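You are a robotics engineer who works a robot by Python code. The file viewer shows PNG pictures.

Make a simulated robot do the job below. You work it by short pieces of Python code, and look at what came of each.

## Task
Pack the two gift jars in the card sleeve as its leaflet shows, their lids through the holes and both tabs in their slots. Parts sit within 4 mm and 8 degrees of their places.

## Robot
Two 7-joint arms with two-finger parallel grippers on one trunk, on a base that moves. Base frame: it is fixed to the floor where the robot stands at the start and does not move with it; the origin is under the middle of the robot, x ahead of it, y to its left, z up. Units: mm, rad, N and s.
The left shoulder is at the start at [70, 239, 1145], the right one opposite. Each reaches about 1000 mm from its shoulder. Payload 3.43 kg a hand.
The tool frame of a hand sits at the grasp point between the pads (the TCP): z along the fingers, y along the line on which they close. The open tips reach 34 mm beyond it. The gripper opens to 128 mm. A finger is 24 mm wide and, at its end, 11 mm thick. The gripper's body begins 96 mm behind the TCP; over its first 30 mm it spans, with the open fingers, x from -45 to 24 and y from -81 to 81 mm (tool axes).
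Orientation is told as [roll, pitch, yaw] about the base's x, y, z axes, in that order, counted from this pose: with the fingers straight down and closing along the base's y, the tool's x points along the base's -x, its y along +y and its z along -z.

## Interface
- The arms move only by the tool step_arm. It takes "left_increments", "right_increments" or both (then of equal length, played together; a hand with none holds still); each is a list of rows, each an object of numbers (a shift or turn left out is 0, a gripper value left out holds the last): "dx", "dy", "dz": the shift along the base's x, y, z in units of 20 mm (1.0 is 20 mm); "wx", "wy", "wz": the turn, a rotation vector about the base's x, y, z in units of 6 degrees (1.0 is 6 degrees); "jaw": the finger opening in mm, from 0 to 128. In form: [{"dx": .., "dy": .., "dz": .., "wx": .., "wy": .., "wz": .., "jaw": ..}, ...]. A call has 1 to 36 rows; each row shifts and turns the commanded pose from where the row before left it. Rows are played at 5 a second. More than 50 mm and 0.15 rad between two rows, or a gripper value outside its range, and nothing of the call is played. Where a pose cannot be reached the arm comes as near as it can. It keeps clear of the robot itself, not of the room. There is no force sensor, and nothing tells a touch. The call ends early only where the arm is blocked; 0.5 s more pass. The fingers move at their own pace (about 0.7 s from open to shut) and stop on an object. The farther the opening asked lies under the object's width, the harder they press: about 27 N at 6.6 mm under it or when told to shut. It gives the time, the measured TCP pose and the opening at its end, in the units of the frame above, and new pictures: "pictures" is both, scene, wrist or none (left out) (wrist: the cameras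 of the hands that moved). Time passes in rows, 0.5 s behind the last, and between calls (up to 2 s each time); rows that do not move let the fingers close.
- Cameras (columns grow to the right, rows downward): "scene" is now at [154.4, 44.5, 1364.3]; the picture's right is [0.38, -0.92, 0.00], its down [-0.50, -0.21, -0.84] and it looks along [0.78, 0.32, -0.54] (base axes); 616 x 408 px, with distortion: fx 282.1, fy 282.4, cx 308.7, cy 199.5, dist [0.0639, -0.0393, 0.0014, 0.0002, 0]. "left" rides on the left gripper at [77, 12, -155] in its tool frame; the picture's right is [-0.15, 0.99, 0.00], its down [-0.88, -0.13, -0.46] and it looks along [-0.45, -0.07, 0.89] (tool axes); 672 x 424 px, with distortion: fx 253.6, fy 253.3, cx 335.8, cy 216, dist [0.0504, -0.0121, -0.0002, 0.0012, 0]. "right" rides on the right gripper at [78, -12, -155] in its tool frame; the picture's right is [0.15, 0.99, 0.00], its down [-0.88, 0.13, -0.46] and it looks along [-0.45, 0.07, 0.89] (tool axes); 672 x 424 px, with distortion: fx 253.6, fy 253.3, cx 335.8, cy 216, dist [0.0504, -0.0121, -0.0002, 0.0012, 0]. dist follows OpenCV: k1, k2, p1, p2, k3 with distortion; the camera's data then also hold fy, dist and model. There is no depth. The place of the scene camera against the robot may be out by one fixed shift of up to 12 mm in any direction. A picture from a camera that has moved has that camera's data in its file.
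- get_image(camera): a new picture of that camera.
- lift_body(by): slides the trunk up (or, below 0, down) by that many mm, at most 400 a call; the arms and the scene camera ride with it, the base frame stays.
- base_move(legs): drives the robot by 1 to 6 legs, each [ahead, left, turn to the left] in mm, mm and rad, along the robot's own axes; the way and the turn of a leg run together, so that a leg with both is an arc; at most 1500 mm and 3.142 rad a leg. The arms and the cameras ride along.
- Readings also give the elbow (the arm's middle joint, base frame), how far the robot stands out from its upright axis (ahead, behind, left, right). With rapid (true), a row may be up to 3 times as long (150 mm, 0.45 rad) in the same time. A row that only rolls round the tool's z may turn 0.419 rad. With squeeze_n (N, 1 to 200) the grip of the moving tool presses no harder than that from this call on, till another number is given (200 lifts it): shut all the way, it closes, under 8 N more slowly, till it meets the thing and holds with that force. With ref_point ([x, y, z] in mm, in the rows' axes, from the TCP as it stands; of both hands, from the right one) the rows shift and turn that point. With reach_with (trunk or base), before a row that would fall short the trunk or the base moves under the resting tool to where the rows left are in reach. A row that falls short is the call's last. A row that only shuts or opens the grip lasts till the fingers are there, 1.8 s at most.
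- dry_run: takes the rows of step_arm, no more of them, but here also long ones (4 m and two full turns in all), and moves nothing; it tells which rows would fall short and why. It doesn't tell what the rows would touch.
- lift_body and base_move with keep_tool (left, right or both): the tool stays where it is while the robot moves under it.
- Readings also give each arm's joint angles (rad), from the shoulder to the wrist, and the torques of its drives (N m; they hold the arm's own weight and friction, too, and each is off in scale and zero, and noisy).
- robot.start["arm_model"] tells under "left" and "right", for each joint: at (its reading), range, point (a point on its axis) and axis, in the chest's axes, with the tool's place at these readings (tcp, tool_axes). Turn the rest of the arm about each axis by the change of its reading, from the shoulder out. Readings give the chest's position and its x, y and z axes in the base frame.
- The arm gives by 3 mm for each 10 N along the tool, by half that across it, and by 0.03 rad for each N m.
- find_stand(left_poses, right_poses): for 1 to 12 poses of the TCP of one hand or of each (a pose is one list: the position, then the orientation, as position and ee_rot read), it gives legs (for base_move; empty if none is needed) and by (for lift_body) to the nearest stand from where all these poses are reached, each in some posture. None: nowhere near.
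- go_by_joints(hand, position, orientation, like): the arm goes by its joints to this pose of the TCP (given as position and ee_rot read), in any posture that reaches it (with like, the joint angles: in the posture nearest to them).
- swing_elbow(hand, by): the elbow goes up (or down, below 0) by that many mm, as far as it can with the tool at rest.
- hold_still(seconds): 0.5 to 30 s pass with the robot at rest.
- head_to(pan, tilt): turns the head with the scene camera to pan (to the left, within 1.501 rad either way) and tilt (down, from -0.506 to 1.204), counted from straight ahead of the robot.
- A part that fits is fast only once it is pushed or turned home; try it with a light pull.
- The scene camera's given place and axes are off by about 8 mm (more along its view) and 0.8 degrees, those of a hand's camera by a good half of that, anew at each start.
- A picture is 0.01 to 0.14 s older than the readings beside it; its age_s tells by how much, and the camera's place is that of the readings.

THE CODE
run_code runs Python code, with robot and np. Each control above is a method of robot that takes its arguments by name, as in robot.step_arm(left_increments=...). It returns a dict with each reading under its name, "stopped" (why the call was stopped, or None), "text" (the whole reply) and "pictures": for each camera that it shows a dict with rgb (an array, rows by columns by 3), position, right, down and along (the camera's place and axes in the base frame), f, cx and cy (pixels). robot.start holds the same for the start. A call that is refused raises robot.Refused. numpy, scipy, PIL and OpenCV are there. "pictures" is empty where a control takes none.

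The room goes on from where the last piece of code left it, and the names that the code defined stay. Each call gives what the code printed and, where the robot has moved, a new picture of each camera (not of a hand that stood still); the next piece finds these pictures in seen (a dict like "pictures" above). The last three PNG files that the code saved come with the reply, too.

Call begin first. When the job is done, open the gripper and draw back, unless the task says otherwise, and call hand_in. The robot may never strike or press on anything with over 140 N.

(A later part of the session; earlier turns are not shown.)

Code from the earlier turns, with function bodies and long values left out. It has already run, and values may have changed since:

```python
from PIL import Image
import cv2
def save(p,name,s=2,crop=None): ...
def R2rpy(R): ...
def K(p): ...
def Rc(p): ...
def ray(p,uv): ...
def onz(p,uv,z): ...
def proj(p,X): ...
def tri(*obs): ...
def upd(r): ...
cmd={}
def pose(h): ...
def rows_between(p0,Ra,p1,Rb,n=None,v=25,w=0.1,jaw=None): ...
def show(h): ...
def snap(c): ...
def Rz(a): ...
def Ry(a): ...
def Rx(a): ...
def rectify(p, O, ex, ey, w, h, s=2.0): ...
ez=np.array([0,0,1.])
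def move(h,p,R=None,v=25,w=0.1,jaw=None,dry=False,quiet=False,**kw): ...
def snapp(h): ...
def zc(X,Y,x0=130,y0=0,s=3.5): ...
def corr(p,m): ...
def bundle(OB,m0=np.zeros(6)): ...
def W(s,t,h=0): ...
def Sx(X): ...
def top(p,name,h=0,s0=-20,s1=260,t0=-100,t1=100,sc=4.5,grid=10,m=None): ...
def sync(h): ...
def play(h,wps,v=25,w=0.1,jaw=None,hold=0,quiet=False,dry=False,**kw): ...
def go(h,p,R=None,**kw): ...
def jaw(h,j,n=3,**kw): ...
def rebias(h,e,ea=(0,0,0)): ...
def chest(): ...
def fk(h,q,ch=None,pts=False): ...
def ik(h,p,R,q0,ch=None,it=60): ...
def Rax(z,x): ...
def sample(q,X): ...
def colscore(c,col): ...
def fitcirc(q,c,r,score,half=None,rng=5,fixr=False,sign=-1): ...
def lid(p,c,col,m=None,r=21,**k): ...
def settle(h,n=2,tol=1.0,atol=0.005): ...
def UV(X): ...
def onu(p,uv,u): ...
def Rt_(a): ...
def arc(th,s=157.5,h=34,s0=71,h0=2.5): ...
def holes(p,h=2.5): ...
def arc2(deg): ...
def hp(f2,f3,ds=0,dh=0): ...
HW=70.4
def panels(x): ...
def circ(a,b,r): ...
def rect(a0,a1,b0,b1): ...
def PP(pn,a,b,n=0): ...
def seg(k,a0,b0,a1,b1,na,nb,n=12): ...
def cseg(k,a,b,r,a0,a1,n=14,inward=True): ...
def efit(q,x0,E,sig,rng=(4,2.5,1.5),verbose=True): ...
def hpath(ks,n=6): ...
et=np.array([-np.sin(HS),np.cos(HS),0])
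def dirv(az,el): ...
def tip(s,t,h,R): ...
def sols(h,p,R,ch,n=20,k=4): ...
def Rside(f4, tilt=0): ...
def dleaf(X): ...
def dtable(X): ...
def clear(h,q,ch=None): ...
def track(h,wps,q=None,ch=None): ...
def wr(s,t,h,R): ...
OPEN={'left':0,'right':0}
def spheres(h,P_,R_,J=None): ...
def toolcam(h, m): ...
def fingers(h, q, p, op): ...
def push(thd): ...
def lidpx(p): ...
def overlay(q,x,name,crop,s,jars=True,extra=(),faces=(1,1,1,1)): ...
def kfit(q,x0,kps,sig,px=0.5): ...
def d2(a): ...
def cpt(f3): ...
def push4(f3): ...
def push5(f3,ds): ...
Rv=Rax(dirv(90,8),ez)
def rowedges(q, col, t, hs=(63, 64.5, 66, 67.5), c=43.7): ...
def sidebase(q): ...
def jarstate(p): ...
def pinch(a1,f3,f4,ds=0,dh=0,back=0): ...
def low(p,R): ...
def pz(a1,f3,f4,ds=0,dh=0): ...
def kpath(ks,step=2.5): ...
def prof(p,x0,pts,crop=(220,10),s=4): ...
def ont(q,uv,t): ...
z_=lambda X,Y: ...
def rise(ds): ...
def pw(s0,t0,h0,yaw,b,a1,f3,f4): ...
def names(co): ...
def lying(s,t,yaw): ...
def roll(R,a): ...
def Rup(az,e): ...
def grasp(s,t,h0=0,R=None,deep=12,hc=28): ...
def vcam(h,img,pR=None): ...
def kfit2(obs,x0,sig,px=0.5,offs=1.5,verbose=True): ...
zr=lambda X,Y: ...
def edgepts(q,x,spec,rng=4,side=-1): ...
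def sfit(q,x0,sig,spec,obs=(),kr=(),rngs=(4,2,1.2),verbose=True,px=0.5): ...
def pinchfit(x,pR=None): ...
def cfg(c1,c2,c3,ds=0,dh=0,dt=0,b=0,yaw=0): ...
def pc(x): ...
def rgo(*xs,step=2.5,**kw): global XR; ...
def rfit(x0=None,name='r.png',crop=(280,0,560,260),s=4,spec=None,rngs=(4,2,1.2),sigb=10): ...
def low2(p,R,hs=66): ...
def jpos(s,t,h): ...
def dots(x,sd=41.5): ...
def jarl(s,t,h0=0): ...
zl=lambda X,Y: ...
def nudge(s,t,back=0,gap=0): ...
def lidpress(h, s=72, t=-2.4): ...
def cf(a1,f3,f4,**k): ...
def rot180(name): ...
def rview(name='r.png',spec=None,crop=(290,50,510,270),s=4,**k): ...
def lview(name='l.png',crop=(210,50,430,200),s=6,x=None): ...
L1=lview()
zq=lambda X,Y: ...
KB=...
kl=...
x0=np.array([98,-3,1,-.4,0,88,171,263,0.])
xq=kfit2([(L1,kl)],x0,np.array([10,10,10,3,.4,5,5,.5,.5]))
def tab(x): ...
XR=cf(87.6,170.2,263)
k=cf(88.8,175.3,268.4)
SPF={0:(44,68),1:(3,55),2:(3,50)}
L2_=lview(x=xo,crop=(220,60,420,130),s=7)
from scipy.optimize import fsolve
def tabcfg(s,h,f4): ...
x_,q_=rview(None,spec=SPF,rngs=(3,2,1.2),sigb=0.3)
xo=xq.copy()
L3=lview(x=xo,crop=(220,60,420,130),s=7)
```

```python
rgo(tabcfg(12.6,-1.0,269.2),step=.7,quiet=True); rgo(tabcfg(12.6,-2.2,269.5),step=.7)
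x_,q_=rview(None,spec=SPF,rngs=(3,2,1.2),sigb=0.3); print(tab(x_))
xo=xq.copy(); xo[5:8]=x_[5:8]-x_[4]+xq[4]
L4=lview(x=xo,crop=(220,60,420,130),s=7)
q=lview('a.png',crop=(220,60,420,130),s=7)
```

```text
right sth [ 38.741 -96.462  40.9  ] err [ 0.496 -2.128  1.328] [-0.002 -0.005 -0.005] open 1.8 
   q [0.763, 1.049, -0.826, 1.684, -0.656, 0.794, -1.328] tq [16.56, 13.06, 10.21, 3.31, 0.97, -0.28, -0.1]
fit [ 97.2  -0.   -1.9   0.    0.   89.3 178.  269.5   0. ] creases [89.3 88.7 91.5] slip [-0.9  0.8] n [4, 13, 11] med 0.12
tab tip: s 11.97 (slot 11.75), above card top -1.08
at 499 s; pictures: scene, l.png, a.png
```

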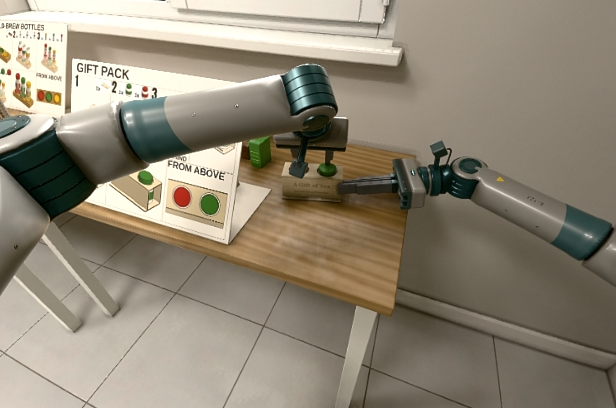

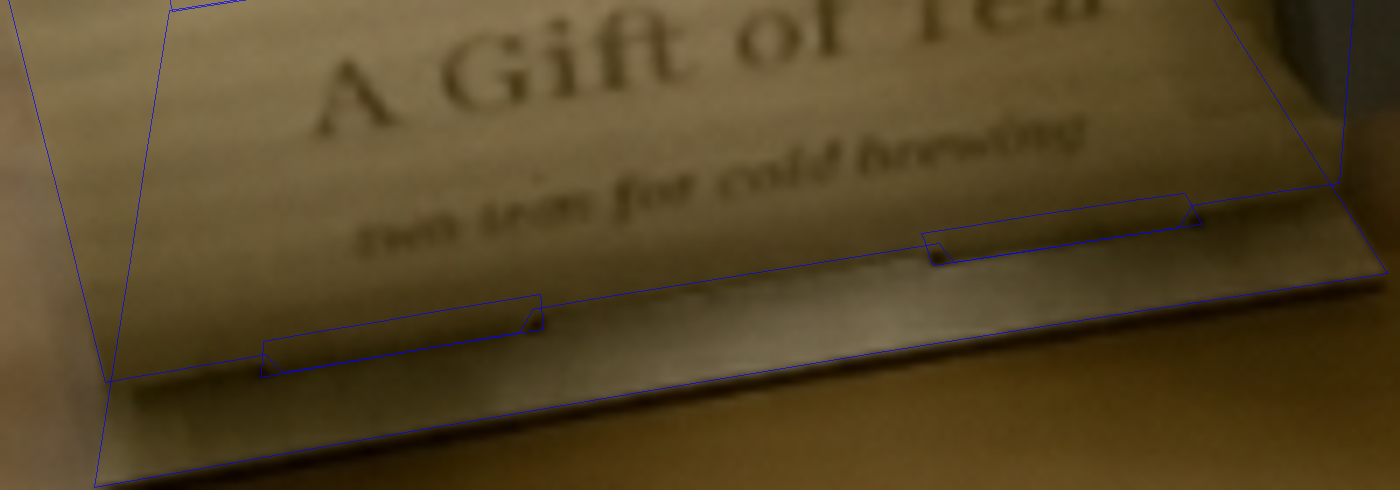

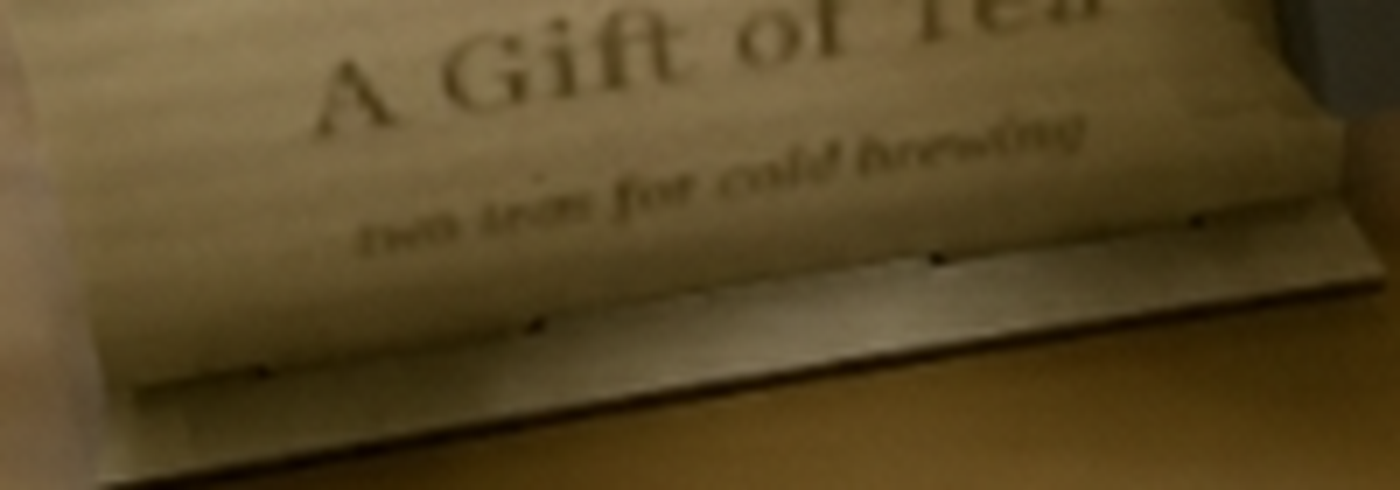

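```python
def textrow(q,ref):
    a=q['rgb'][88:135,270:370].astype(np.float32).mean(-1); b=ref['rgb'][88:135,270:370].astype(np.float32).mean(-1)
    w=np.eye(2,3,dtype=np.float32)
    _,w=cv2.findTransformECC(b,a,w,cv2.MOTION_TRANSLATION,(3,100,1e-5)); return w[:,2].round(2)
import cv2
print(textrow(L2_,L4),textrow(L3,L4))
for hh in (-3.2,-4.2,-5.2,-6.2):
    rgo(tabcfg(12.5,hh,269.8),step=1)
    x_,q_=rview(None,spec=SPF,rngs=(3,2,1.2),sigb=0.3); q=vcam('left',snapp('left')); print('   ',tab(x_),textrow(q,L4))
q=lview('a.png',crop=(210,50,430,200),s=6)
```

```text
[0.24 2.4 ] [-0.21  0.87]
right sth [ 37.219 -96.096  40.4  ] err [-0.707 -1.763  1.824] [ 0.002 -0.007 -0.007] open 1.8 
   q [0.757, 1.049, -0.822, 1.684, -0.658, 0.792, -1.337] tq [16.21, 14.26, 9.27, 3.72, 0.73, -0.58, -0.13]
fit [ 97.1   0.   -2.5   0.   -0.   89.7 178.5 269.8   0. ] creases [89.7 88.8 91.3] slip [-0.9  0.8] n [4, 13, 11] med 0.13
    tab tip: s 11.93 (slot 11.75), above card top -1.55 [-0.3  -0.49]
right sth [ 37.219 -96.096  40.3  ] err [-0.707 -1.763  2.724] [ 0.005 -0.006 -0.003] open 1.8 
   q [0.757, 1.047, -0.822, 1.684, -0.658, 0.794, -1.339] tq [15.55, 14.21, 9.37, 1.66, 0.65, -0.56, 0.0]
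fit [ 97.1   0.   -3.4   0.    0.   89.8 178.5 269.8   0. ] creases [89.8 88.7 91.3] slip [-0.9  0.8] n [4, 13, 11] med 0.13
    tab tip: s 11.81 (slot 11.75), above card top -1.57 [-0.47 -0.8 ]
right sth [ 37.078 -96.108  39.9  ] err [-0.847 -1.775  3.324] [ 0.006 -0.009 -0.001] open 1.8 
   q [0.754, 1.047, -0.82, 1.682, -0.656, 0.796, -1.346] tq [14.04, 14.65, 7.94, 1.16, 0.08, -0.63, 0.12]
fit [ 97.2   0.   -4.4   0.   -0.   89.8 178.5 269.8   0. ] creases [89.8 88.7 91.3] slip [-0.9  0.8] n [4, 13, 11] med 0.12
    tab tip: s 11.78 (slot 11.75), above card top -1.59 [-0.39 -0.92]
right sth [ 37.078 -96.108  39.9  ] err [-0.847 -1.775  4.324] [ 0.005 -0.01  -0.001] open 1.8 
   q [0.752, 1.045, -0.819, 1.681, -0.654, 0.796, -1.347] tq [12.67, 14.41, 7.73, 1.05, -0.13, -0.66, 0.16]
fit [ 97.3  -0.   -5.4   0.    0.   90.  178.5 269.8   0. ] creases [90.  88.5 91.3] slip [-1.   0.7] n [4, 13, 11] med 0.14
    tab tip: s 11.59 (slot 11.75), above card top -1.53 [-0.5  -1.22]
at 501 s; pictures: scene, right, a.png
```

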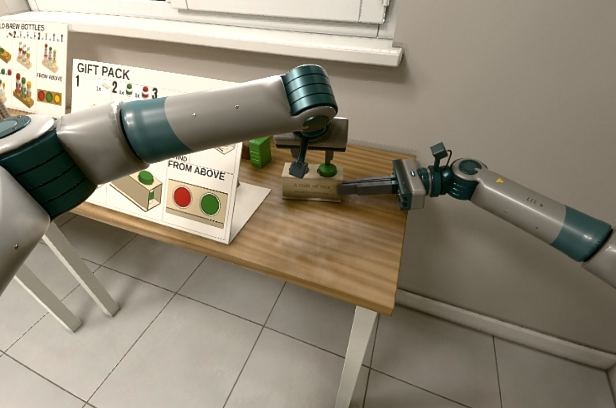

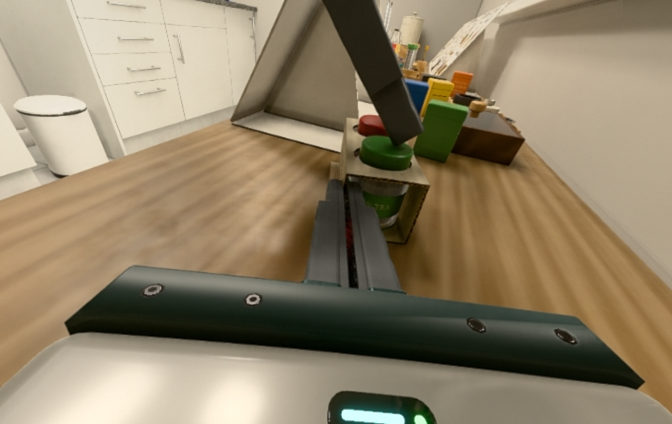

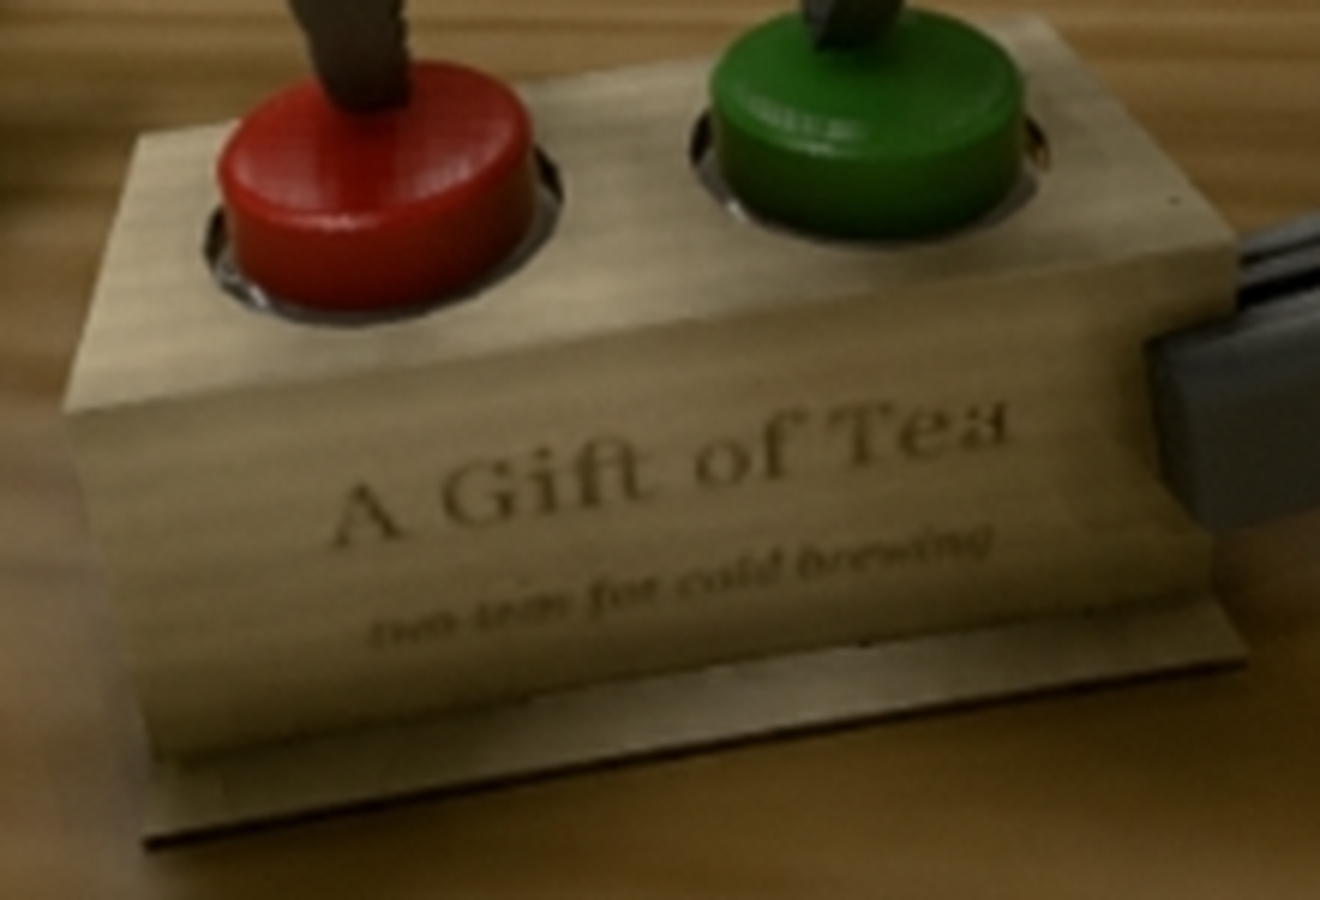

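```python
L5=q
kl=KB[:2]+[((3,55.5,HW,-1.5),zq(153,762)),((3,55.5,-HW,-1.5),zq(1211,594)),((3,-1,HW,-1.0),zq(65,412)),((3,-1,-HW,-1.0),zq(1236,238)),((2,-1,HW,-1.0),zq(139,134)),((2,-1,-HW,-1.0),zq(1038,15))]
x0=xq.copy(); x0[5:8]=[90,179,270]
x5=kfit2([(L5,kl)],x0,np.array([.3,.3,.3,.1,.1,5,5,2,.1])); print(tab(x5))
overlay(L5,x5,'l.png',[210,50,430,200],6,jars=False,faces=(1,-1,-1,-1)); rot180('l.png')
Q=np.mean([snap('left')['rgb'].astype(float) for _ in range(4)],0)
a=np.clip(Q[60:115,220:420]*2.2,0,255).astype(np.uint8); Image.fromarray(a).resize((1400,385),Image.BICUBIC).rotate(180).save('a.png')
overlay(q_,x_,'r.png',[310,105,440,255],7,jars=False,faces=(1,-1,-1,-1))
```

```text
x [101.   -2.8  -6.7  -0.   -0.1  90.3 180.  270.    0.2] 
sd [0.2 0.1 0.2 0.1 0.1 0.5 0.4 0.5 0.1] 
res [-0.   0.2 -0.1 -0.  -0.  -0.4  0.3  0.2  0.3  0.3 -0.4 -0.3 -0.3  0.1  0.3  0.2]
tab tip: s 11.49 (slot 11.75), above card top -3.20
at 501 s; pictures: l.png, a.png, r.png
```

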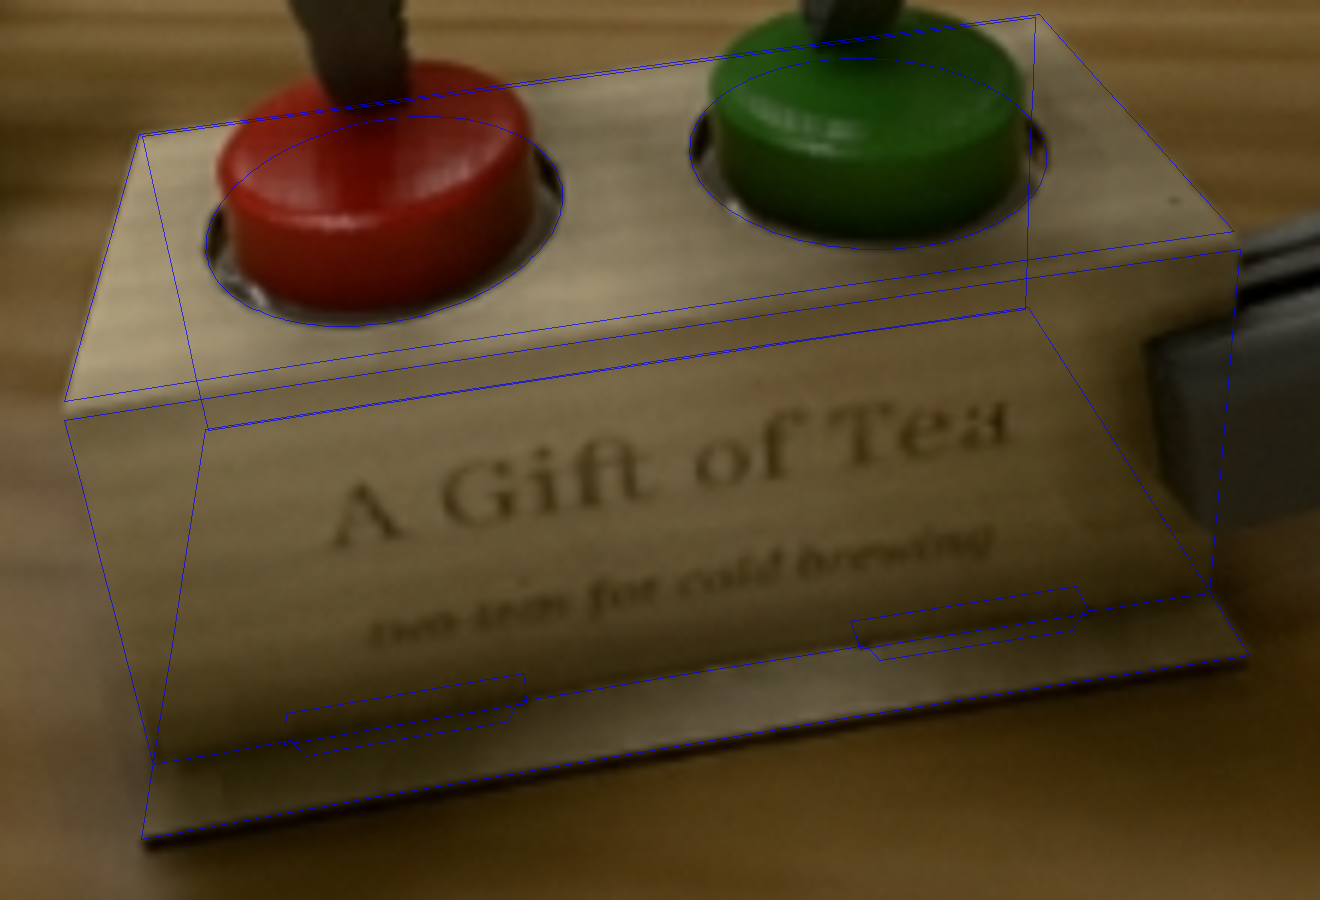

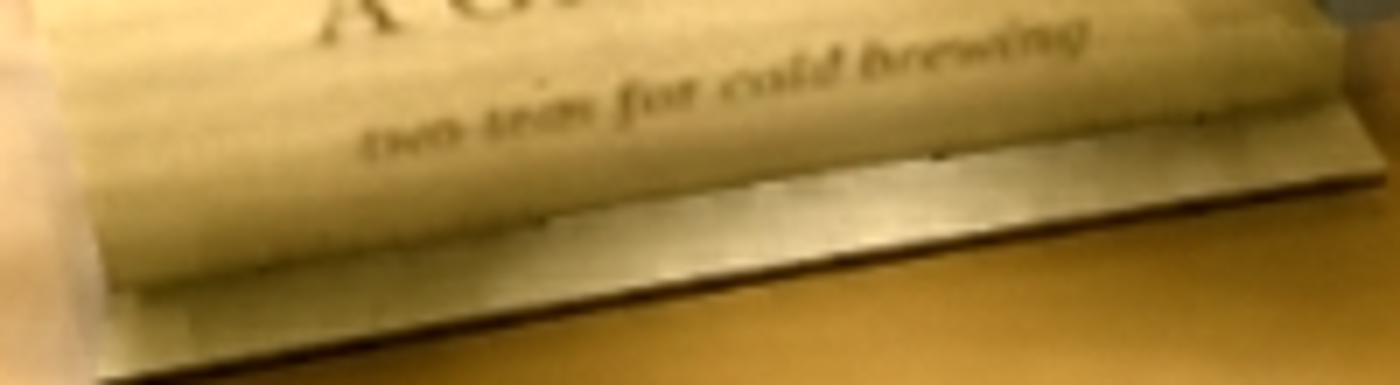

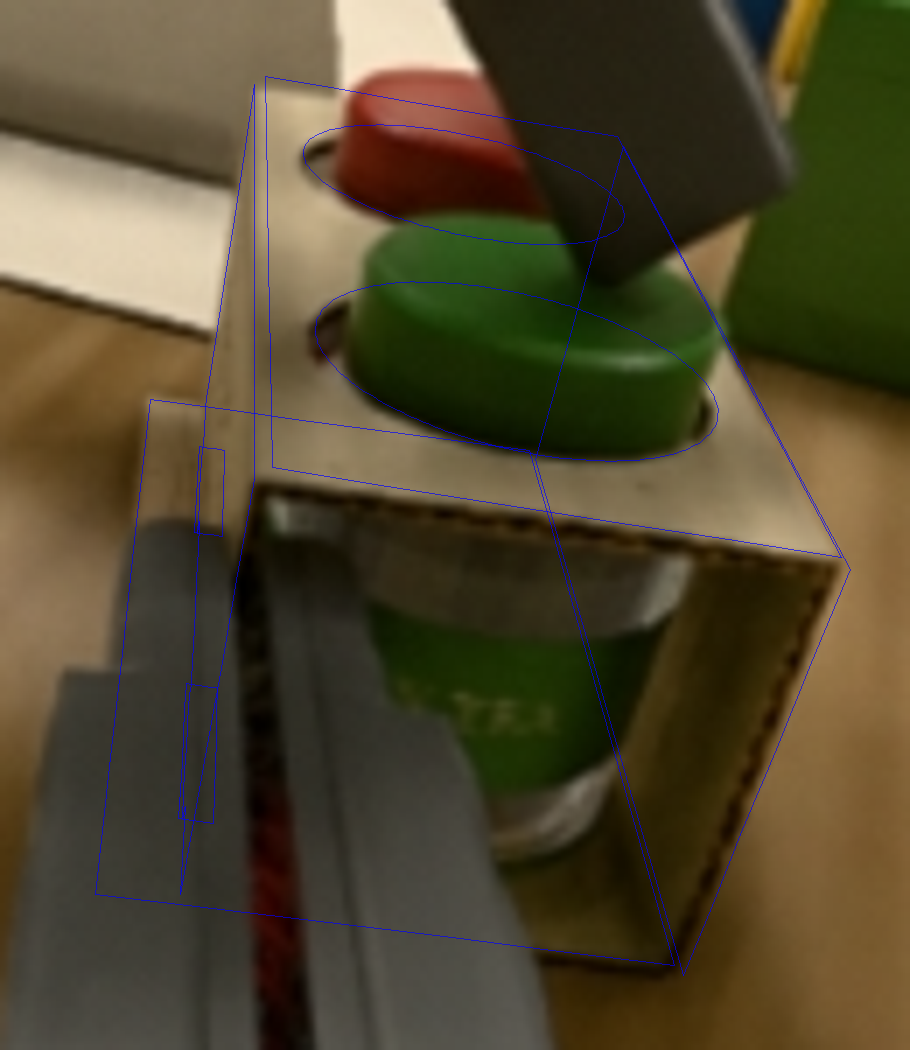

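```python
robot.hold_still(seconds=1.5)
for hh in (-4,-2.5,-1.2,0,1.0):
    rgo(tabcfg(12.5,hh,269.8),step=1)
    q=vcam('left',snapp('left')); tr=textrow(q,L5); print('   h',hh,'text shift px',tr)
    if tr[1]>1.6: break
q=lview('a.png',crop=(220,60,420,130),s=7)
```

```text
right sth [ 36.28  -94.261  38.1  ] err [-1.646  0.073  0.324] [ 0.008 -0.006 -0.004] open 1.8 
   q [0.752, 1.044, -0.817, 1.677, -0.653, 0.799, -1.347] tq [16.06, 13.58, 8.1, 0.58, 0.16, -1.26, 0.11]
   h -4 text shift px [0.04 0.04]
right sth [ 36.562 -94.237  38.4  ] err [-1.364  0.097 -0.876] [ 0.005 -0.003 -0.002] open 1.8 
   q [0.754, 1.044, -0.819, 1.677, -0.653, 0.801, -1.344] tq [18.04, 14.89, 10.01, 2.09, 0.72, -1.44, -0.03]
   h -2.5 text shift px [0.09 0.15]
right sth [ 37.143 -96.032  40.4  ] err [-0.783 -1.698 -0.176] [ 0.001 -0.    -0.001] open 1.8 
   q [0.757, 1.044, -0.819, 1.676, -0.651, 0.805, -1.339] tq [17.92, 14.3, 10.71, 3.19, 0.81, -1.1, -0.1]
   h -1.2 text shift px [0.14 0.88]
right sth [ 37.283 -96.02   40.7  ] err [-0.642 -1.686 -1.076] [-0.001  0.002 -0.002] open 1.8 
   q [0.757, 1.045, -0.82, 1.679, -0.651, 0.801, -1.335] tq [19.67, 13.07, 11.73, 3.62, 1.16, -1.16, -0.24]
   h 0 text shift px [0.18 1.07]
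right sth [ 39.292 -96.272  40.5  ] err [ 1.367 -1.938 -2.276] [-0.002  0.006 -0.003] open 1.8 
   q [0.759, 1.045, -0.82, 1.679, -0.653, 0.801, -1.33] tq [20.34, 13.56, 12.55, 5.43, 1.62, -0.84, -0.28]
   h 1.0 text shift px [0.29 1.7 ]
at 506 s; pictures: scene, right, a.png
```

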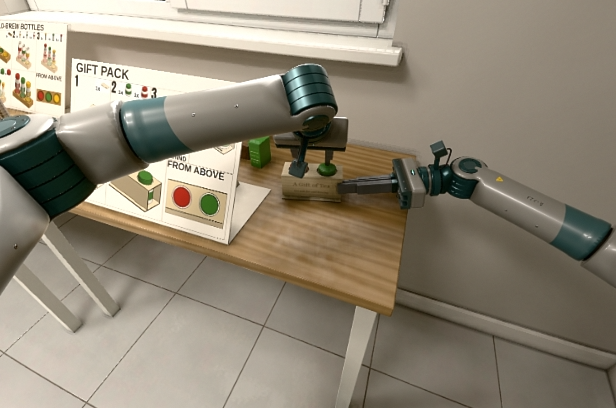

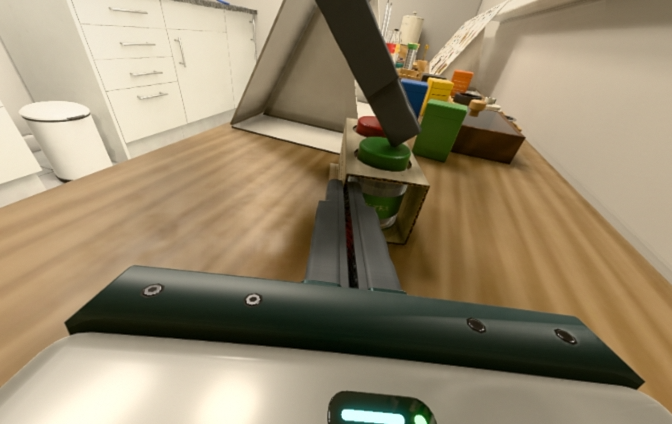

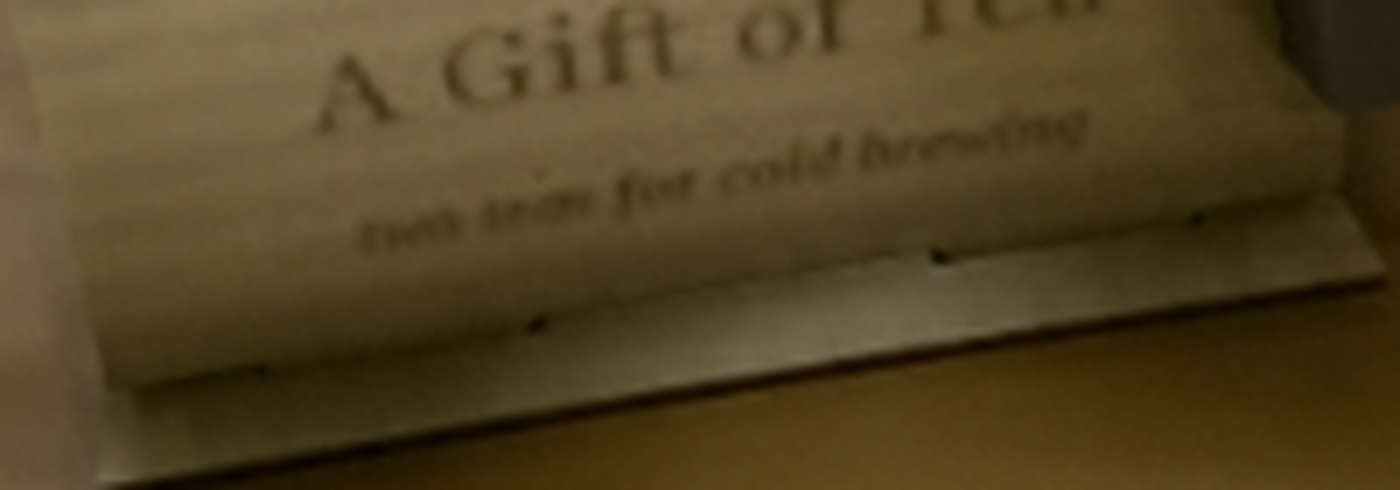

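```python
rgo(tabcfg(12.5,-6.5,269.8),step=1); robot.hold_still(seconds=1.5)
print(textrow(vcam('left',snapp('left')),L5))
rgo(tabcfg(12.5,-3.8,269.8),step=1)
print(textrow(vcam('left',snapp('left')),L5))
jaw('right',12,5)
q=lview('a.png',crop=(210,50,430,200),s=5); print(textrow(q,L5))
p,R=cmd['right']
play('right',[(p-15*et,R)],v=3,quiet=True)
play('right',[(p-45*et+12*ez,R)],v=8)
q=lview('l.png',crop=(210,50,430,200),s=6); print(textrow(q,L5))
```

```text
right sth [ 37.602 -96.418  39.9  ] err [-0.324 -2.084  4.624] [ 0.007 -0.006  0.002] open 1.8 
   q [0.752, 1.044, -0.815, 1.679, -0.654, 0.799, -1.346] tq [14.58, 13.13, 7.78, 1.63, 0.09, -0.68, 0.0]
[-0.01  0.05]
right sth [ 37.678 -96.482  39.9  ] err [-0.247 -2.149  1.924] [ 0.007 -0.005 -0.002] open 1.8 
   q [0.752, 1.042, -0.815, 1.676, -0.654, 0.803, -1.347] tq [15.22, 14.21, 8.6, 2.01, 0.32, -1.05, 0.13]
[-0.02  0.06]
opening 11.9
[-0.01  0.08]
right sth [  37.361 -140.513   50.6  ] err [-0.565 -1.18   0.624] [ 0.002  0.004 -0.   ] open 11.9 
   q [0.71, 1.114, -0.757, 1.663, -0.586, 0.878, -1.379] tq [16.39, 16.58, 10.1, 2.11, 0.87, -0.63, -0.05]
[-0.04  0.07]
at 514 s; pictures: scene, right, a.png, l.png
```

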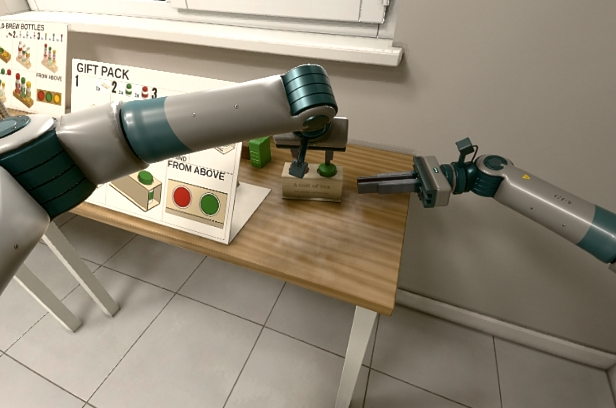

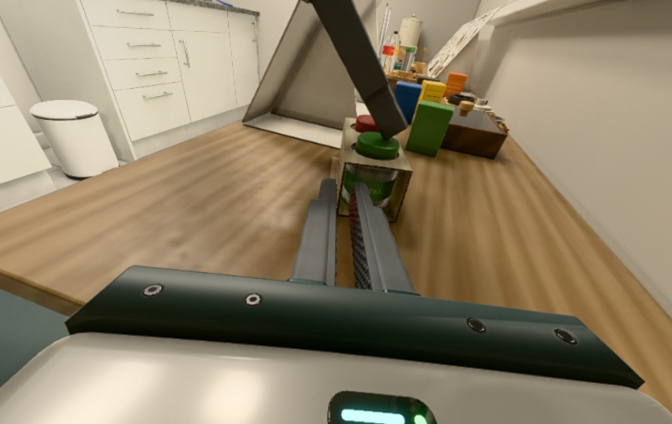

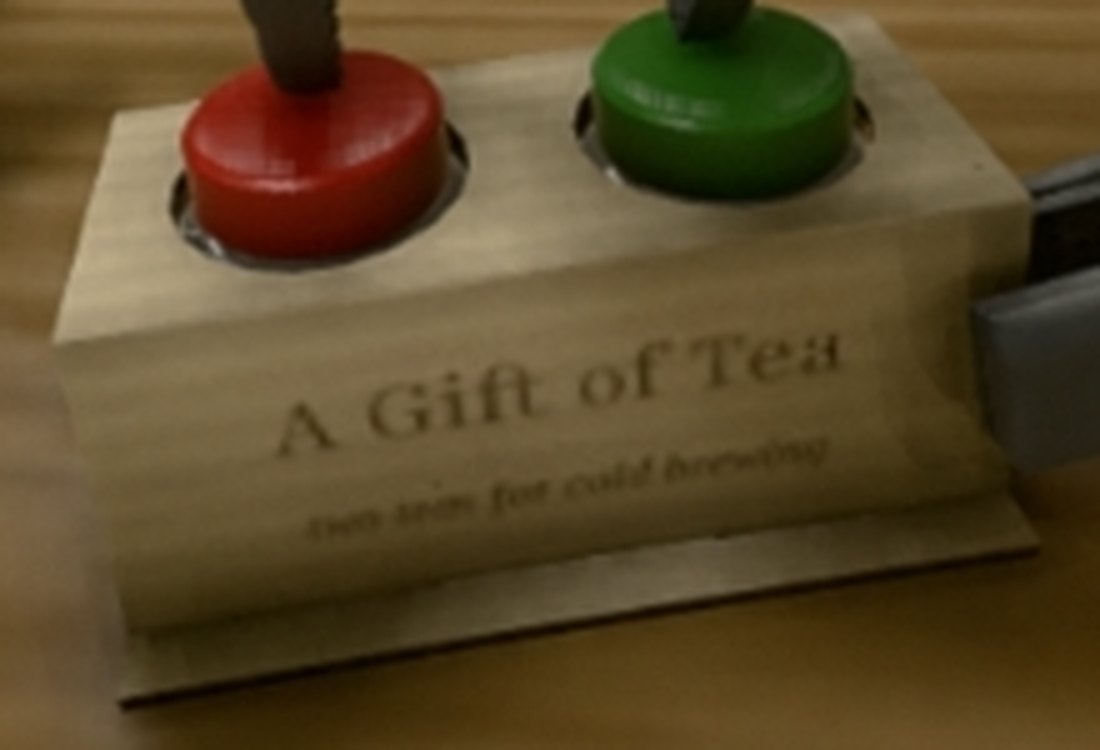

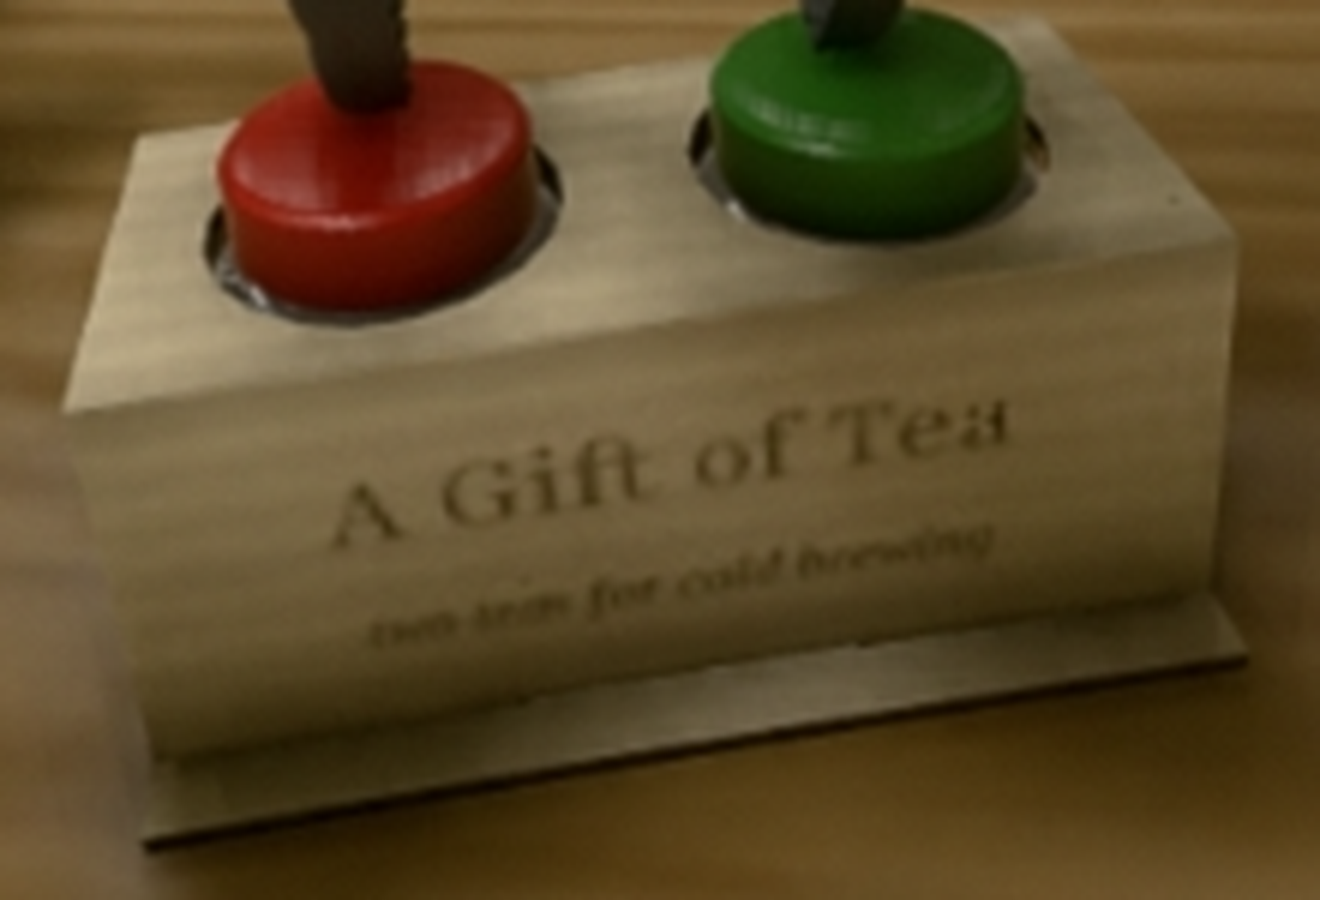

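```python
robot.hold_still(seconds=10)
print(textrow(vcam('left',snapp('left')),L5))
play('left',[lidpress(70,s=74),lidpress(76,s=74)],v=1.5,quiet=True)
play('left',[lidpress(125,s=60)],v=10)
jaw('right',110,5)
wp=[(W(66,-150,62),Rv)]
OPEN['right']=110
track('right',wp); print(low2(*wp[0],hs=81))
play('right',wp,v=8,w=0.06)
pr=vcam('right',snapp('right')); save(pr,'r.png',7,[270,120,400,250])
q=lview('l.png',crop=(220,60,440,220),s=6)
```

```text
[-0.01  0.04]
left sth [ 47.806  -1.64  157.7  ] err [ 0.468  0.76  -1.059] [-0.     0.005  0.   ] open 54.6 
   q [1.67, 0.017, -1.398, 1.574, 1.012, -1.504, 1.211] tq [27.82, -0.78, 11.14, 0.88, -0.53, -0.04, -0.1]
opening 110.5
[ 0.76  1.07 -0.75  1.56 -0.58  0.95 -1.39] err 0.000 elbow [-222. -561.   84.] wrist [  66. -384.   95.] leaf/table/wall [254.  31. 130.]
31.9
right sth [  67.492 -150.831   63.6  ] err [ 1.492 -0.831  1.6  ] [-0.002 -0.001  0.   ] open 110.5 
   q [0.757, 1.08, -0.742, 1.56, -0.579, 0.953, -1.382] tq [17.64, 14.94, 9.61, 2.81, 0.79, -0.65, 0.0]
at 531 s; pictures: scene, right, left, r.png, l.png
```

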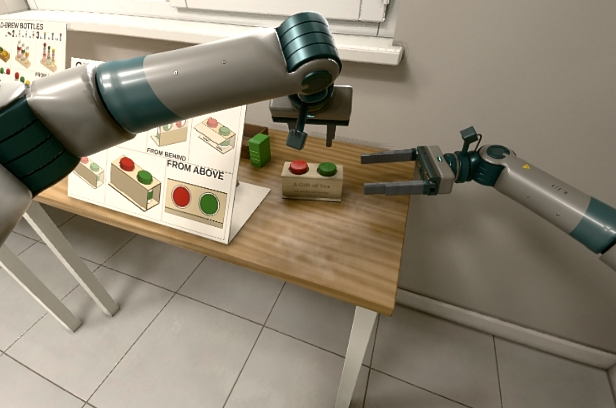

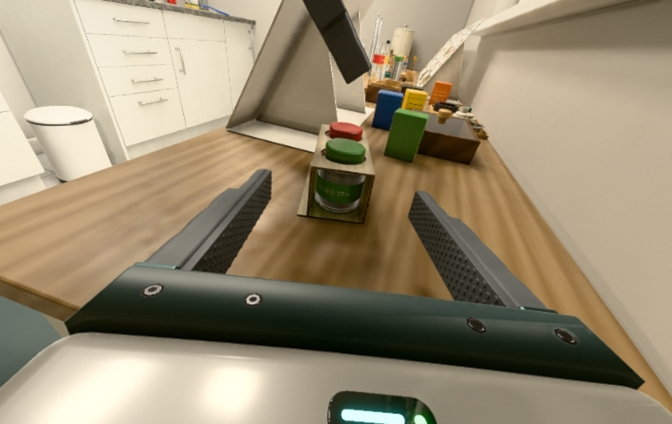

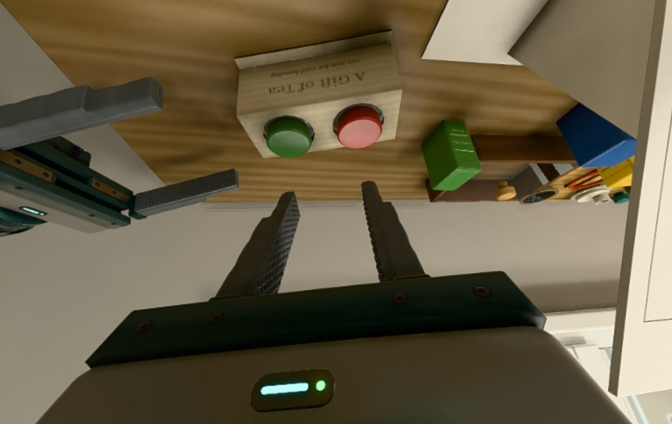

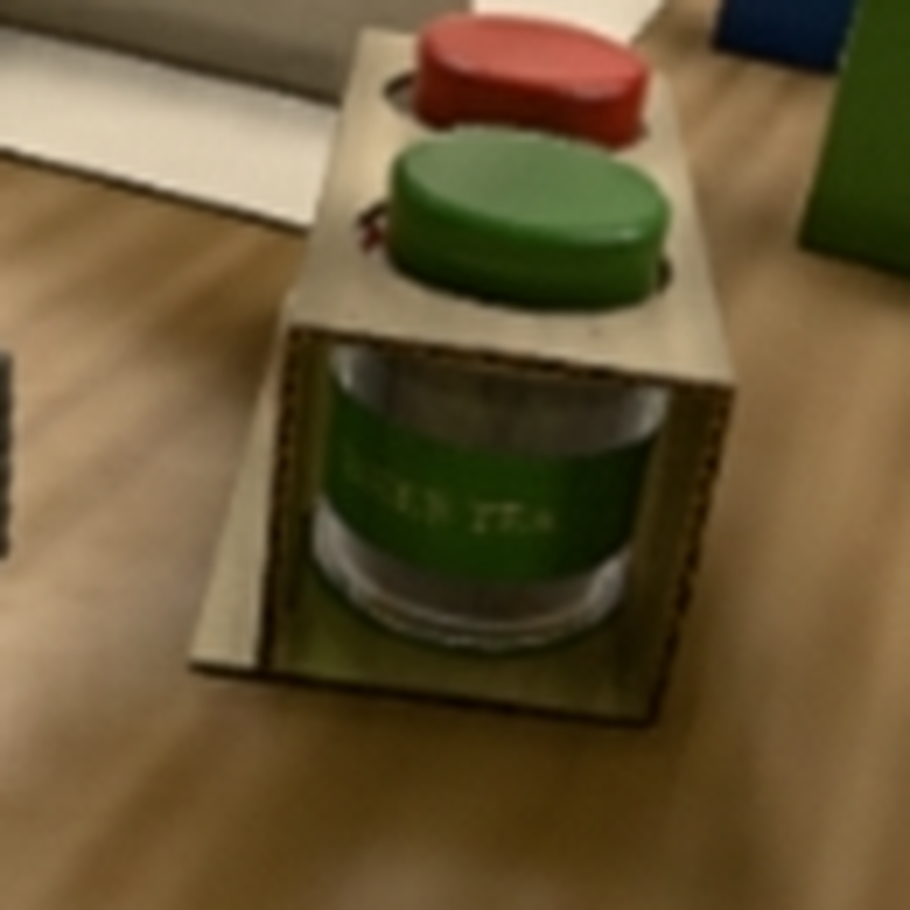

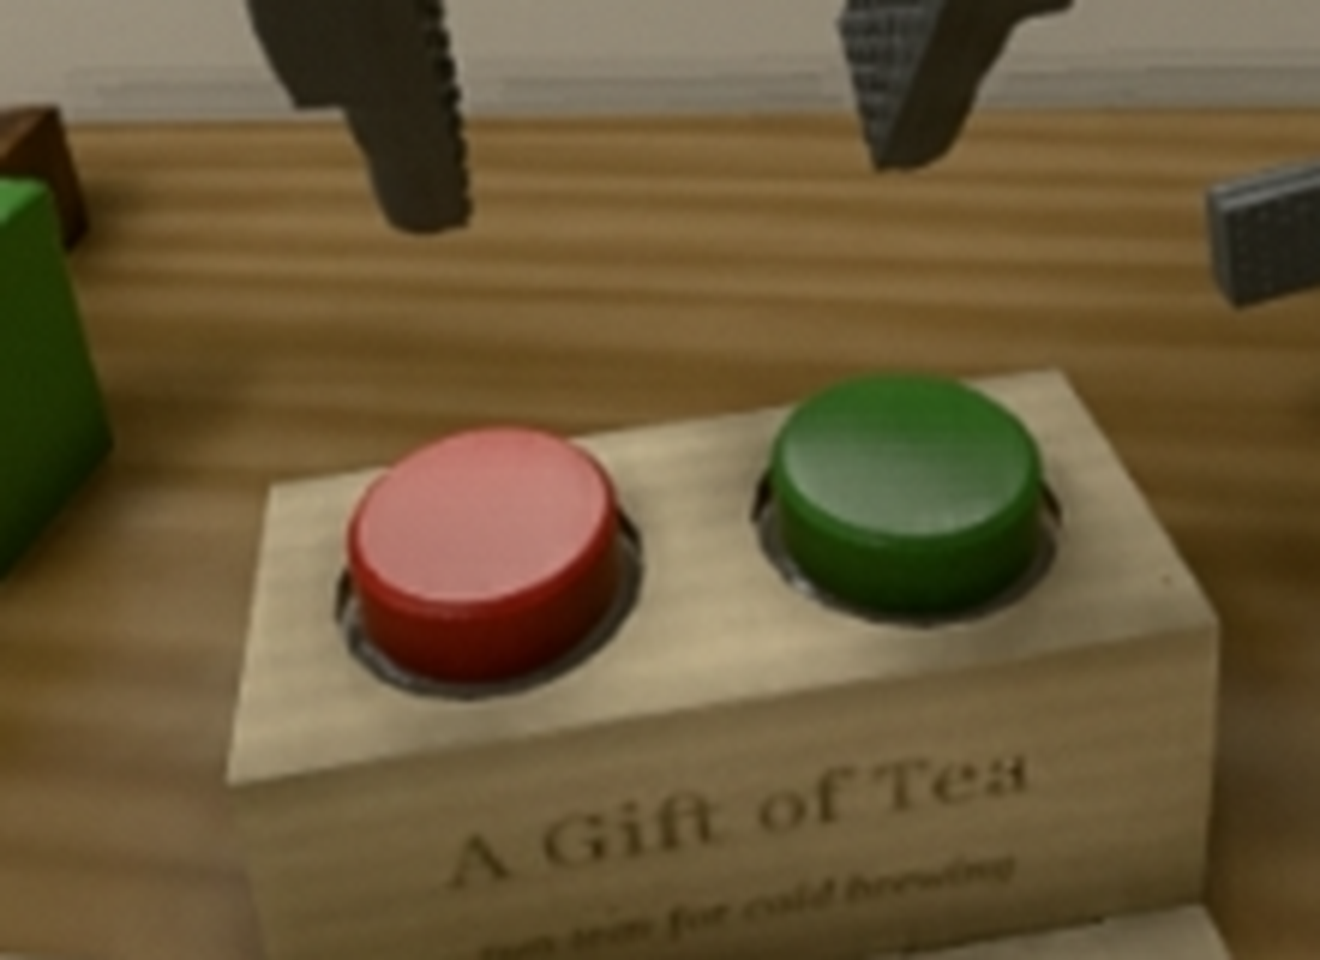

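```python
zr=lambda X,Y:zc(X,Y,270,120,7); zq2=lambda X,Y:zc(1319-X,959-Y,220,60,6)
kr=[((0,0,-HW,0),zr(190,665)),((1,0,-HW,0),zr(653,720)),((2,0,-HW,0),zr(728,389)),((3,0,-HW,0),zr(296,330)),((3,55.5,-HW,0),zr(265,668)),((3,-1,HW,-1),zr(360,28))]
kl=[((3,-1,HW,-1.0),zq2(228,783)),((3,-1,-HW,-1.0),zq2(1218,622)),((2,-1,HW,-1.0),zq2(272,485)),((2,-1,-HW,-1.0),zq2(1058,370)),((3,55.5,-HW,-1.5),zq2(1203,905))]
xF=kfit2([(pr,kr),(q,kl)],[96,0,0,0,0,90,180,270,0],np.array([10,10,10,3,.5,5,5,5,.5]),offs=3); print(tab(xF))
def jfit(cam,x,col,t):
    pn=panels(x); c0=Sx(PP(pn[0],41.5,t,68.0))
    return c0
def jl(x,ds=(0,0),dt=(0,0)):
    pn=panels(x); ex=[]
    for t,a,b in zip((33.2,-33.2),ds,dt):
        for r_,n in ((20.5,68),(20.5,58.5),(25,2.5)):
            c=circ(41.5+a,t+b,r_); ex.append(PP(pn[0],c[:,0],c[:,1],n))
    return ex
overlay(pr,xF,'r.png',[270,120,400,250],7,jars=False,faces=(1,-1,-1,-1),extra=jl(xF))
xF2=kfit2([(q,kl)],xF,np.array([10,10,10,3,.01,.01,.01,.01,.3]))
overlay(q,xF2,'l.png',[220,20,440,180],6,jars=False,faces=(1,-1,-1,-1),extra=jl(xF2)); rot180('l.png')
```

```text
x [ 96.7  -0.3  -0.8   0.1  -0.   90.7 180.1 270.    0.1   4.1   0.1   0.6] 
sd [0.5 1.3 0.7 0.2 0.4 0.5 0.4 0.5 0.2 1.  1.  0.8] 
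res [ 0.2  0.1 -0.3  0.4  0.2 -0.2 -0.1 -0.   0.  -0.1  0.  -0.   0.1 -0.  -0.2 -0.1 -0.1 -0.   0.2  0.2  0.1 -0.1]
tab tip: s 11.12 (slot 11.75), above card top -3.28
x [ 99.9  -2.9  -0.3   0.1  -0.   90.7 180.1 270.    0. ] 
sd [0.5 0.4 0.6 0.3 0.  0.  0.  0.  0.3] 
res [ 0.1  0.  -0.2 -0.1 -0.2 -0.   0.2  0.2  0.1 -0.1]
at 531 s; pictures: r.png, l.png
```

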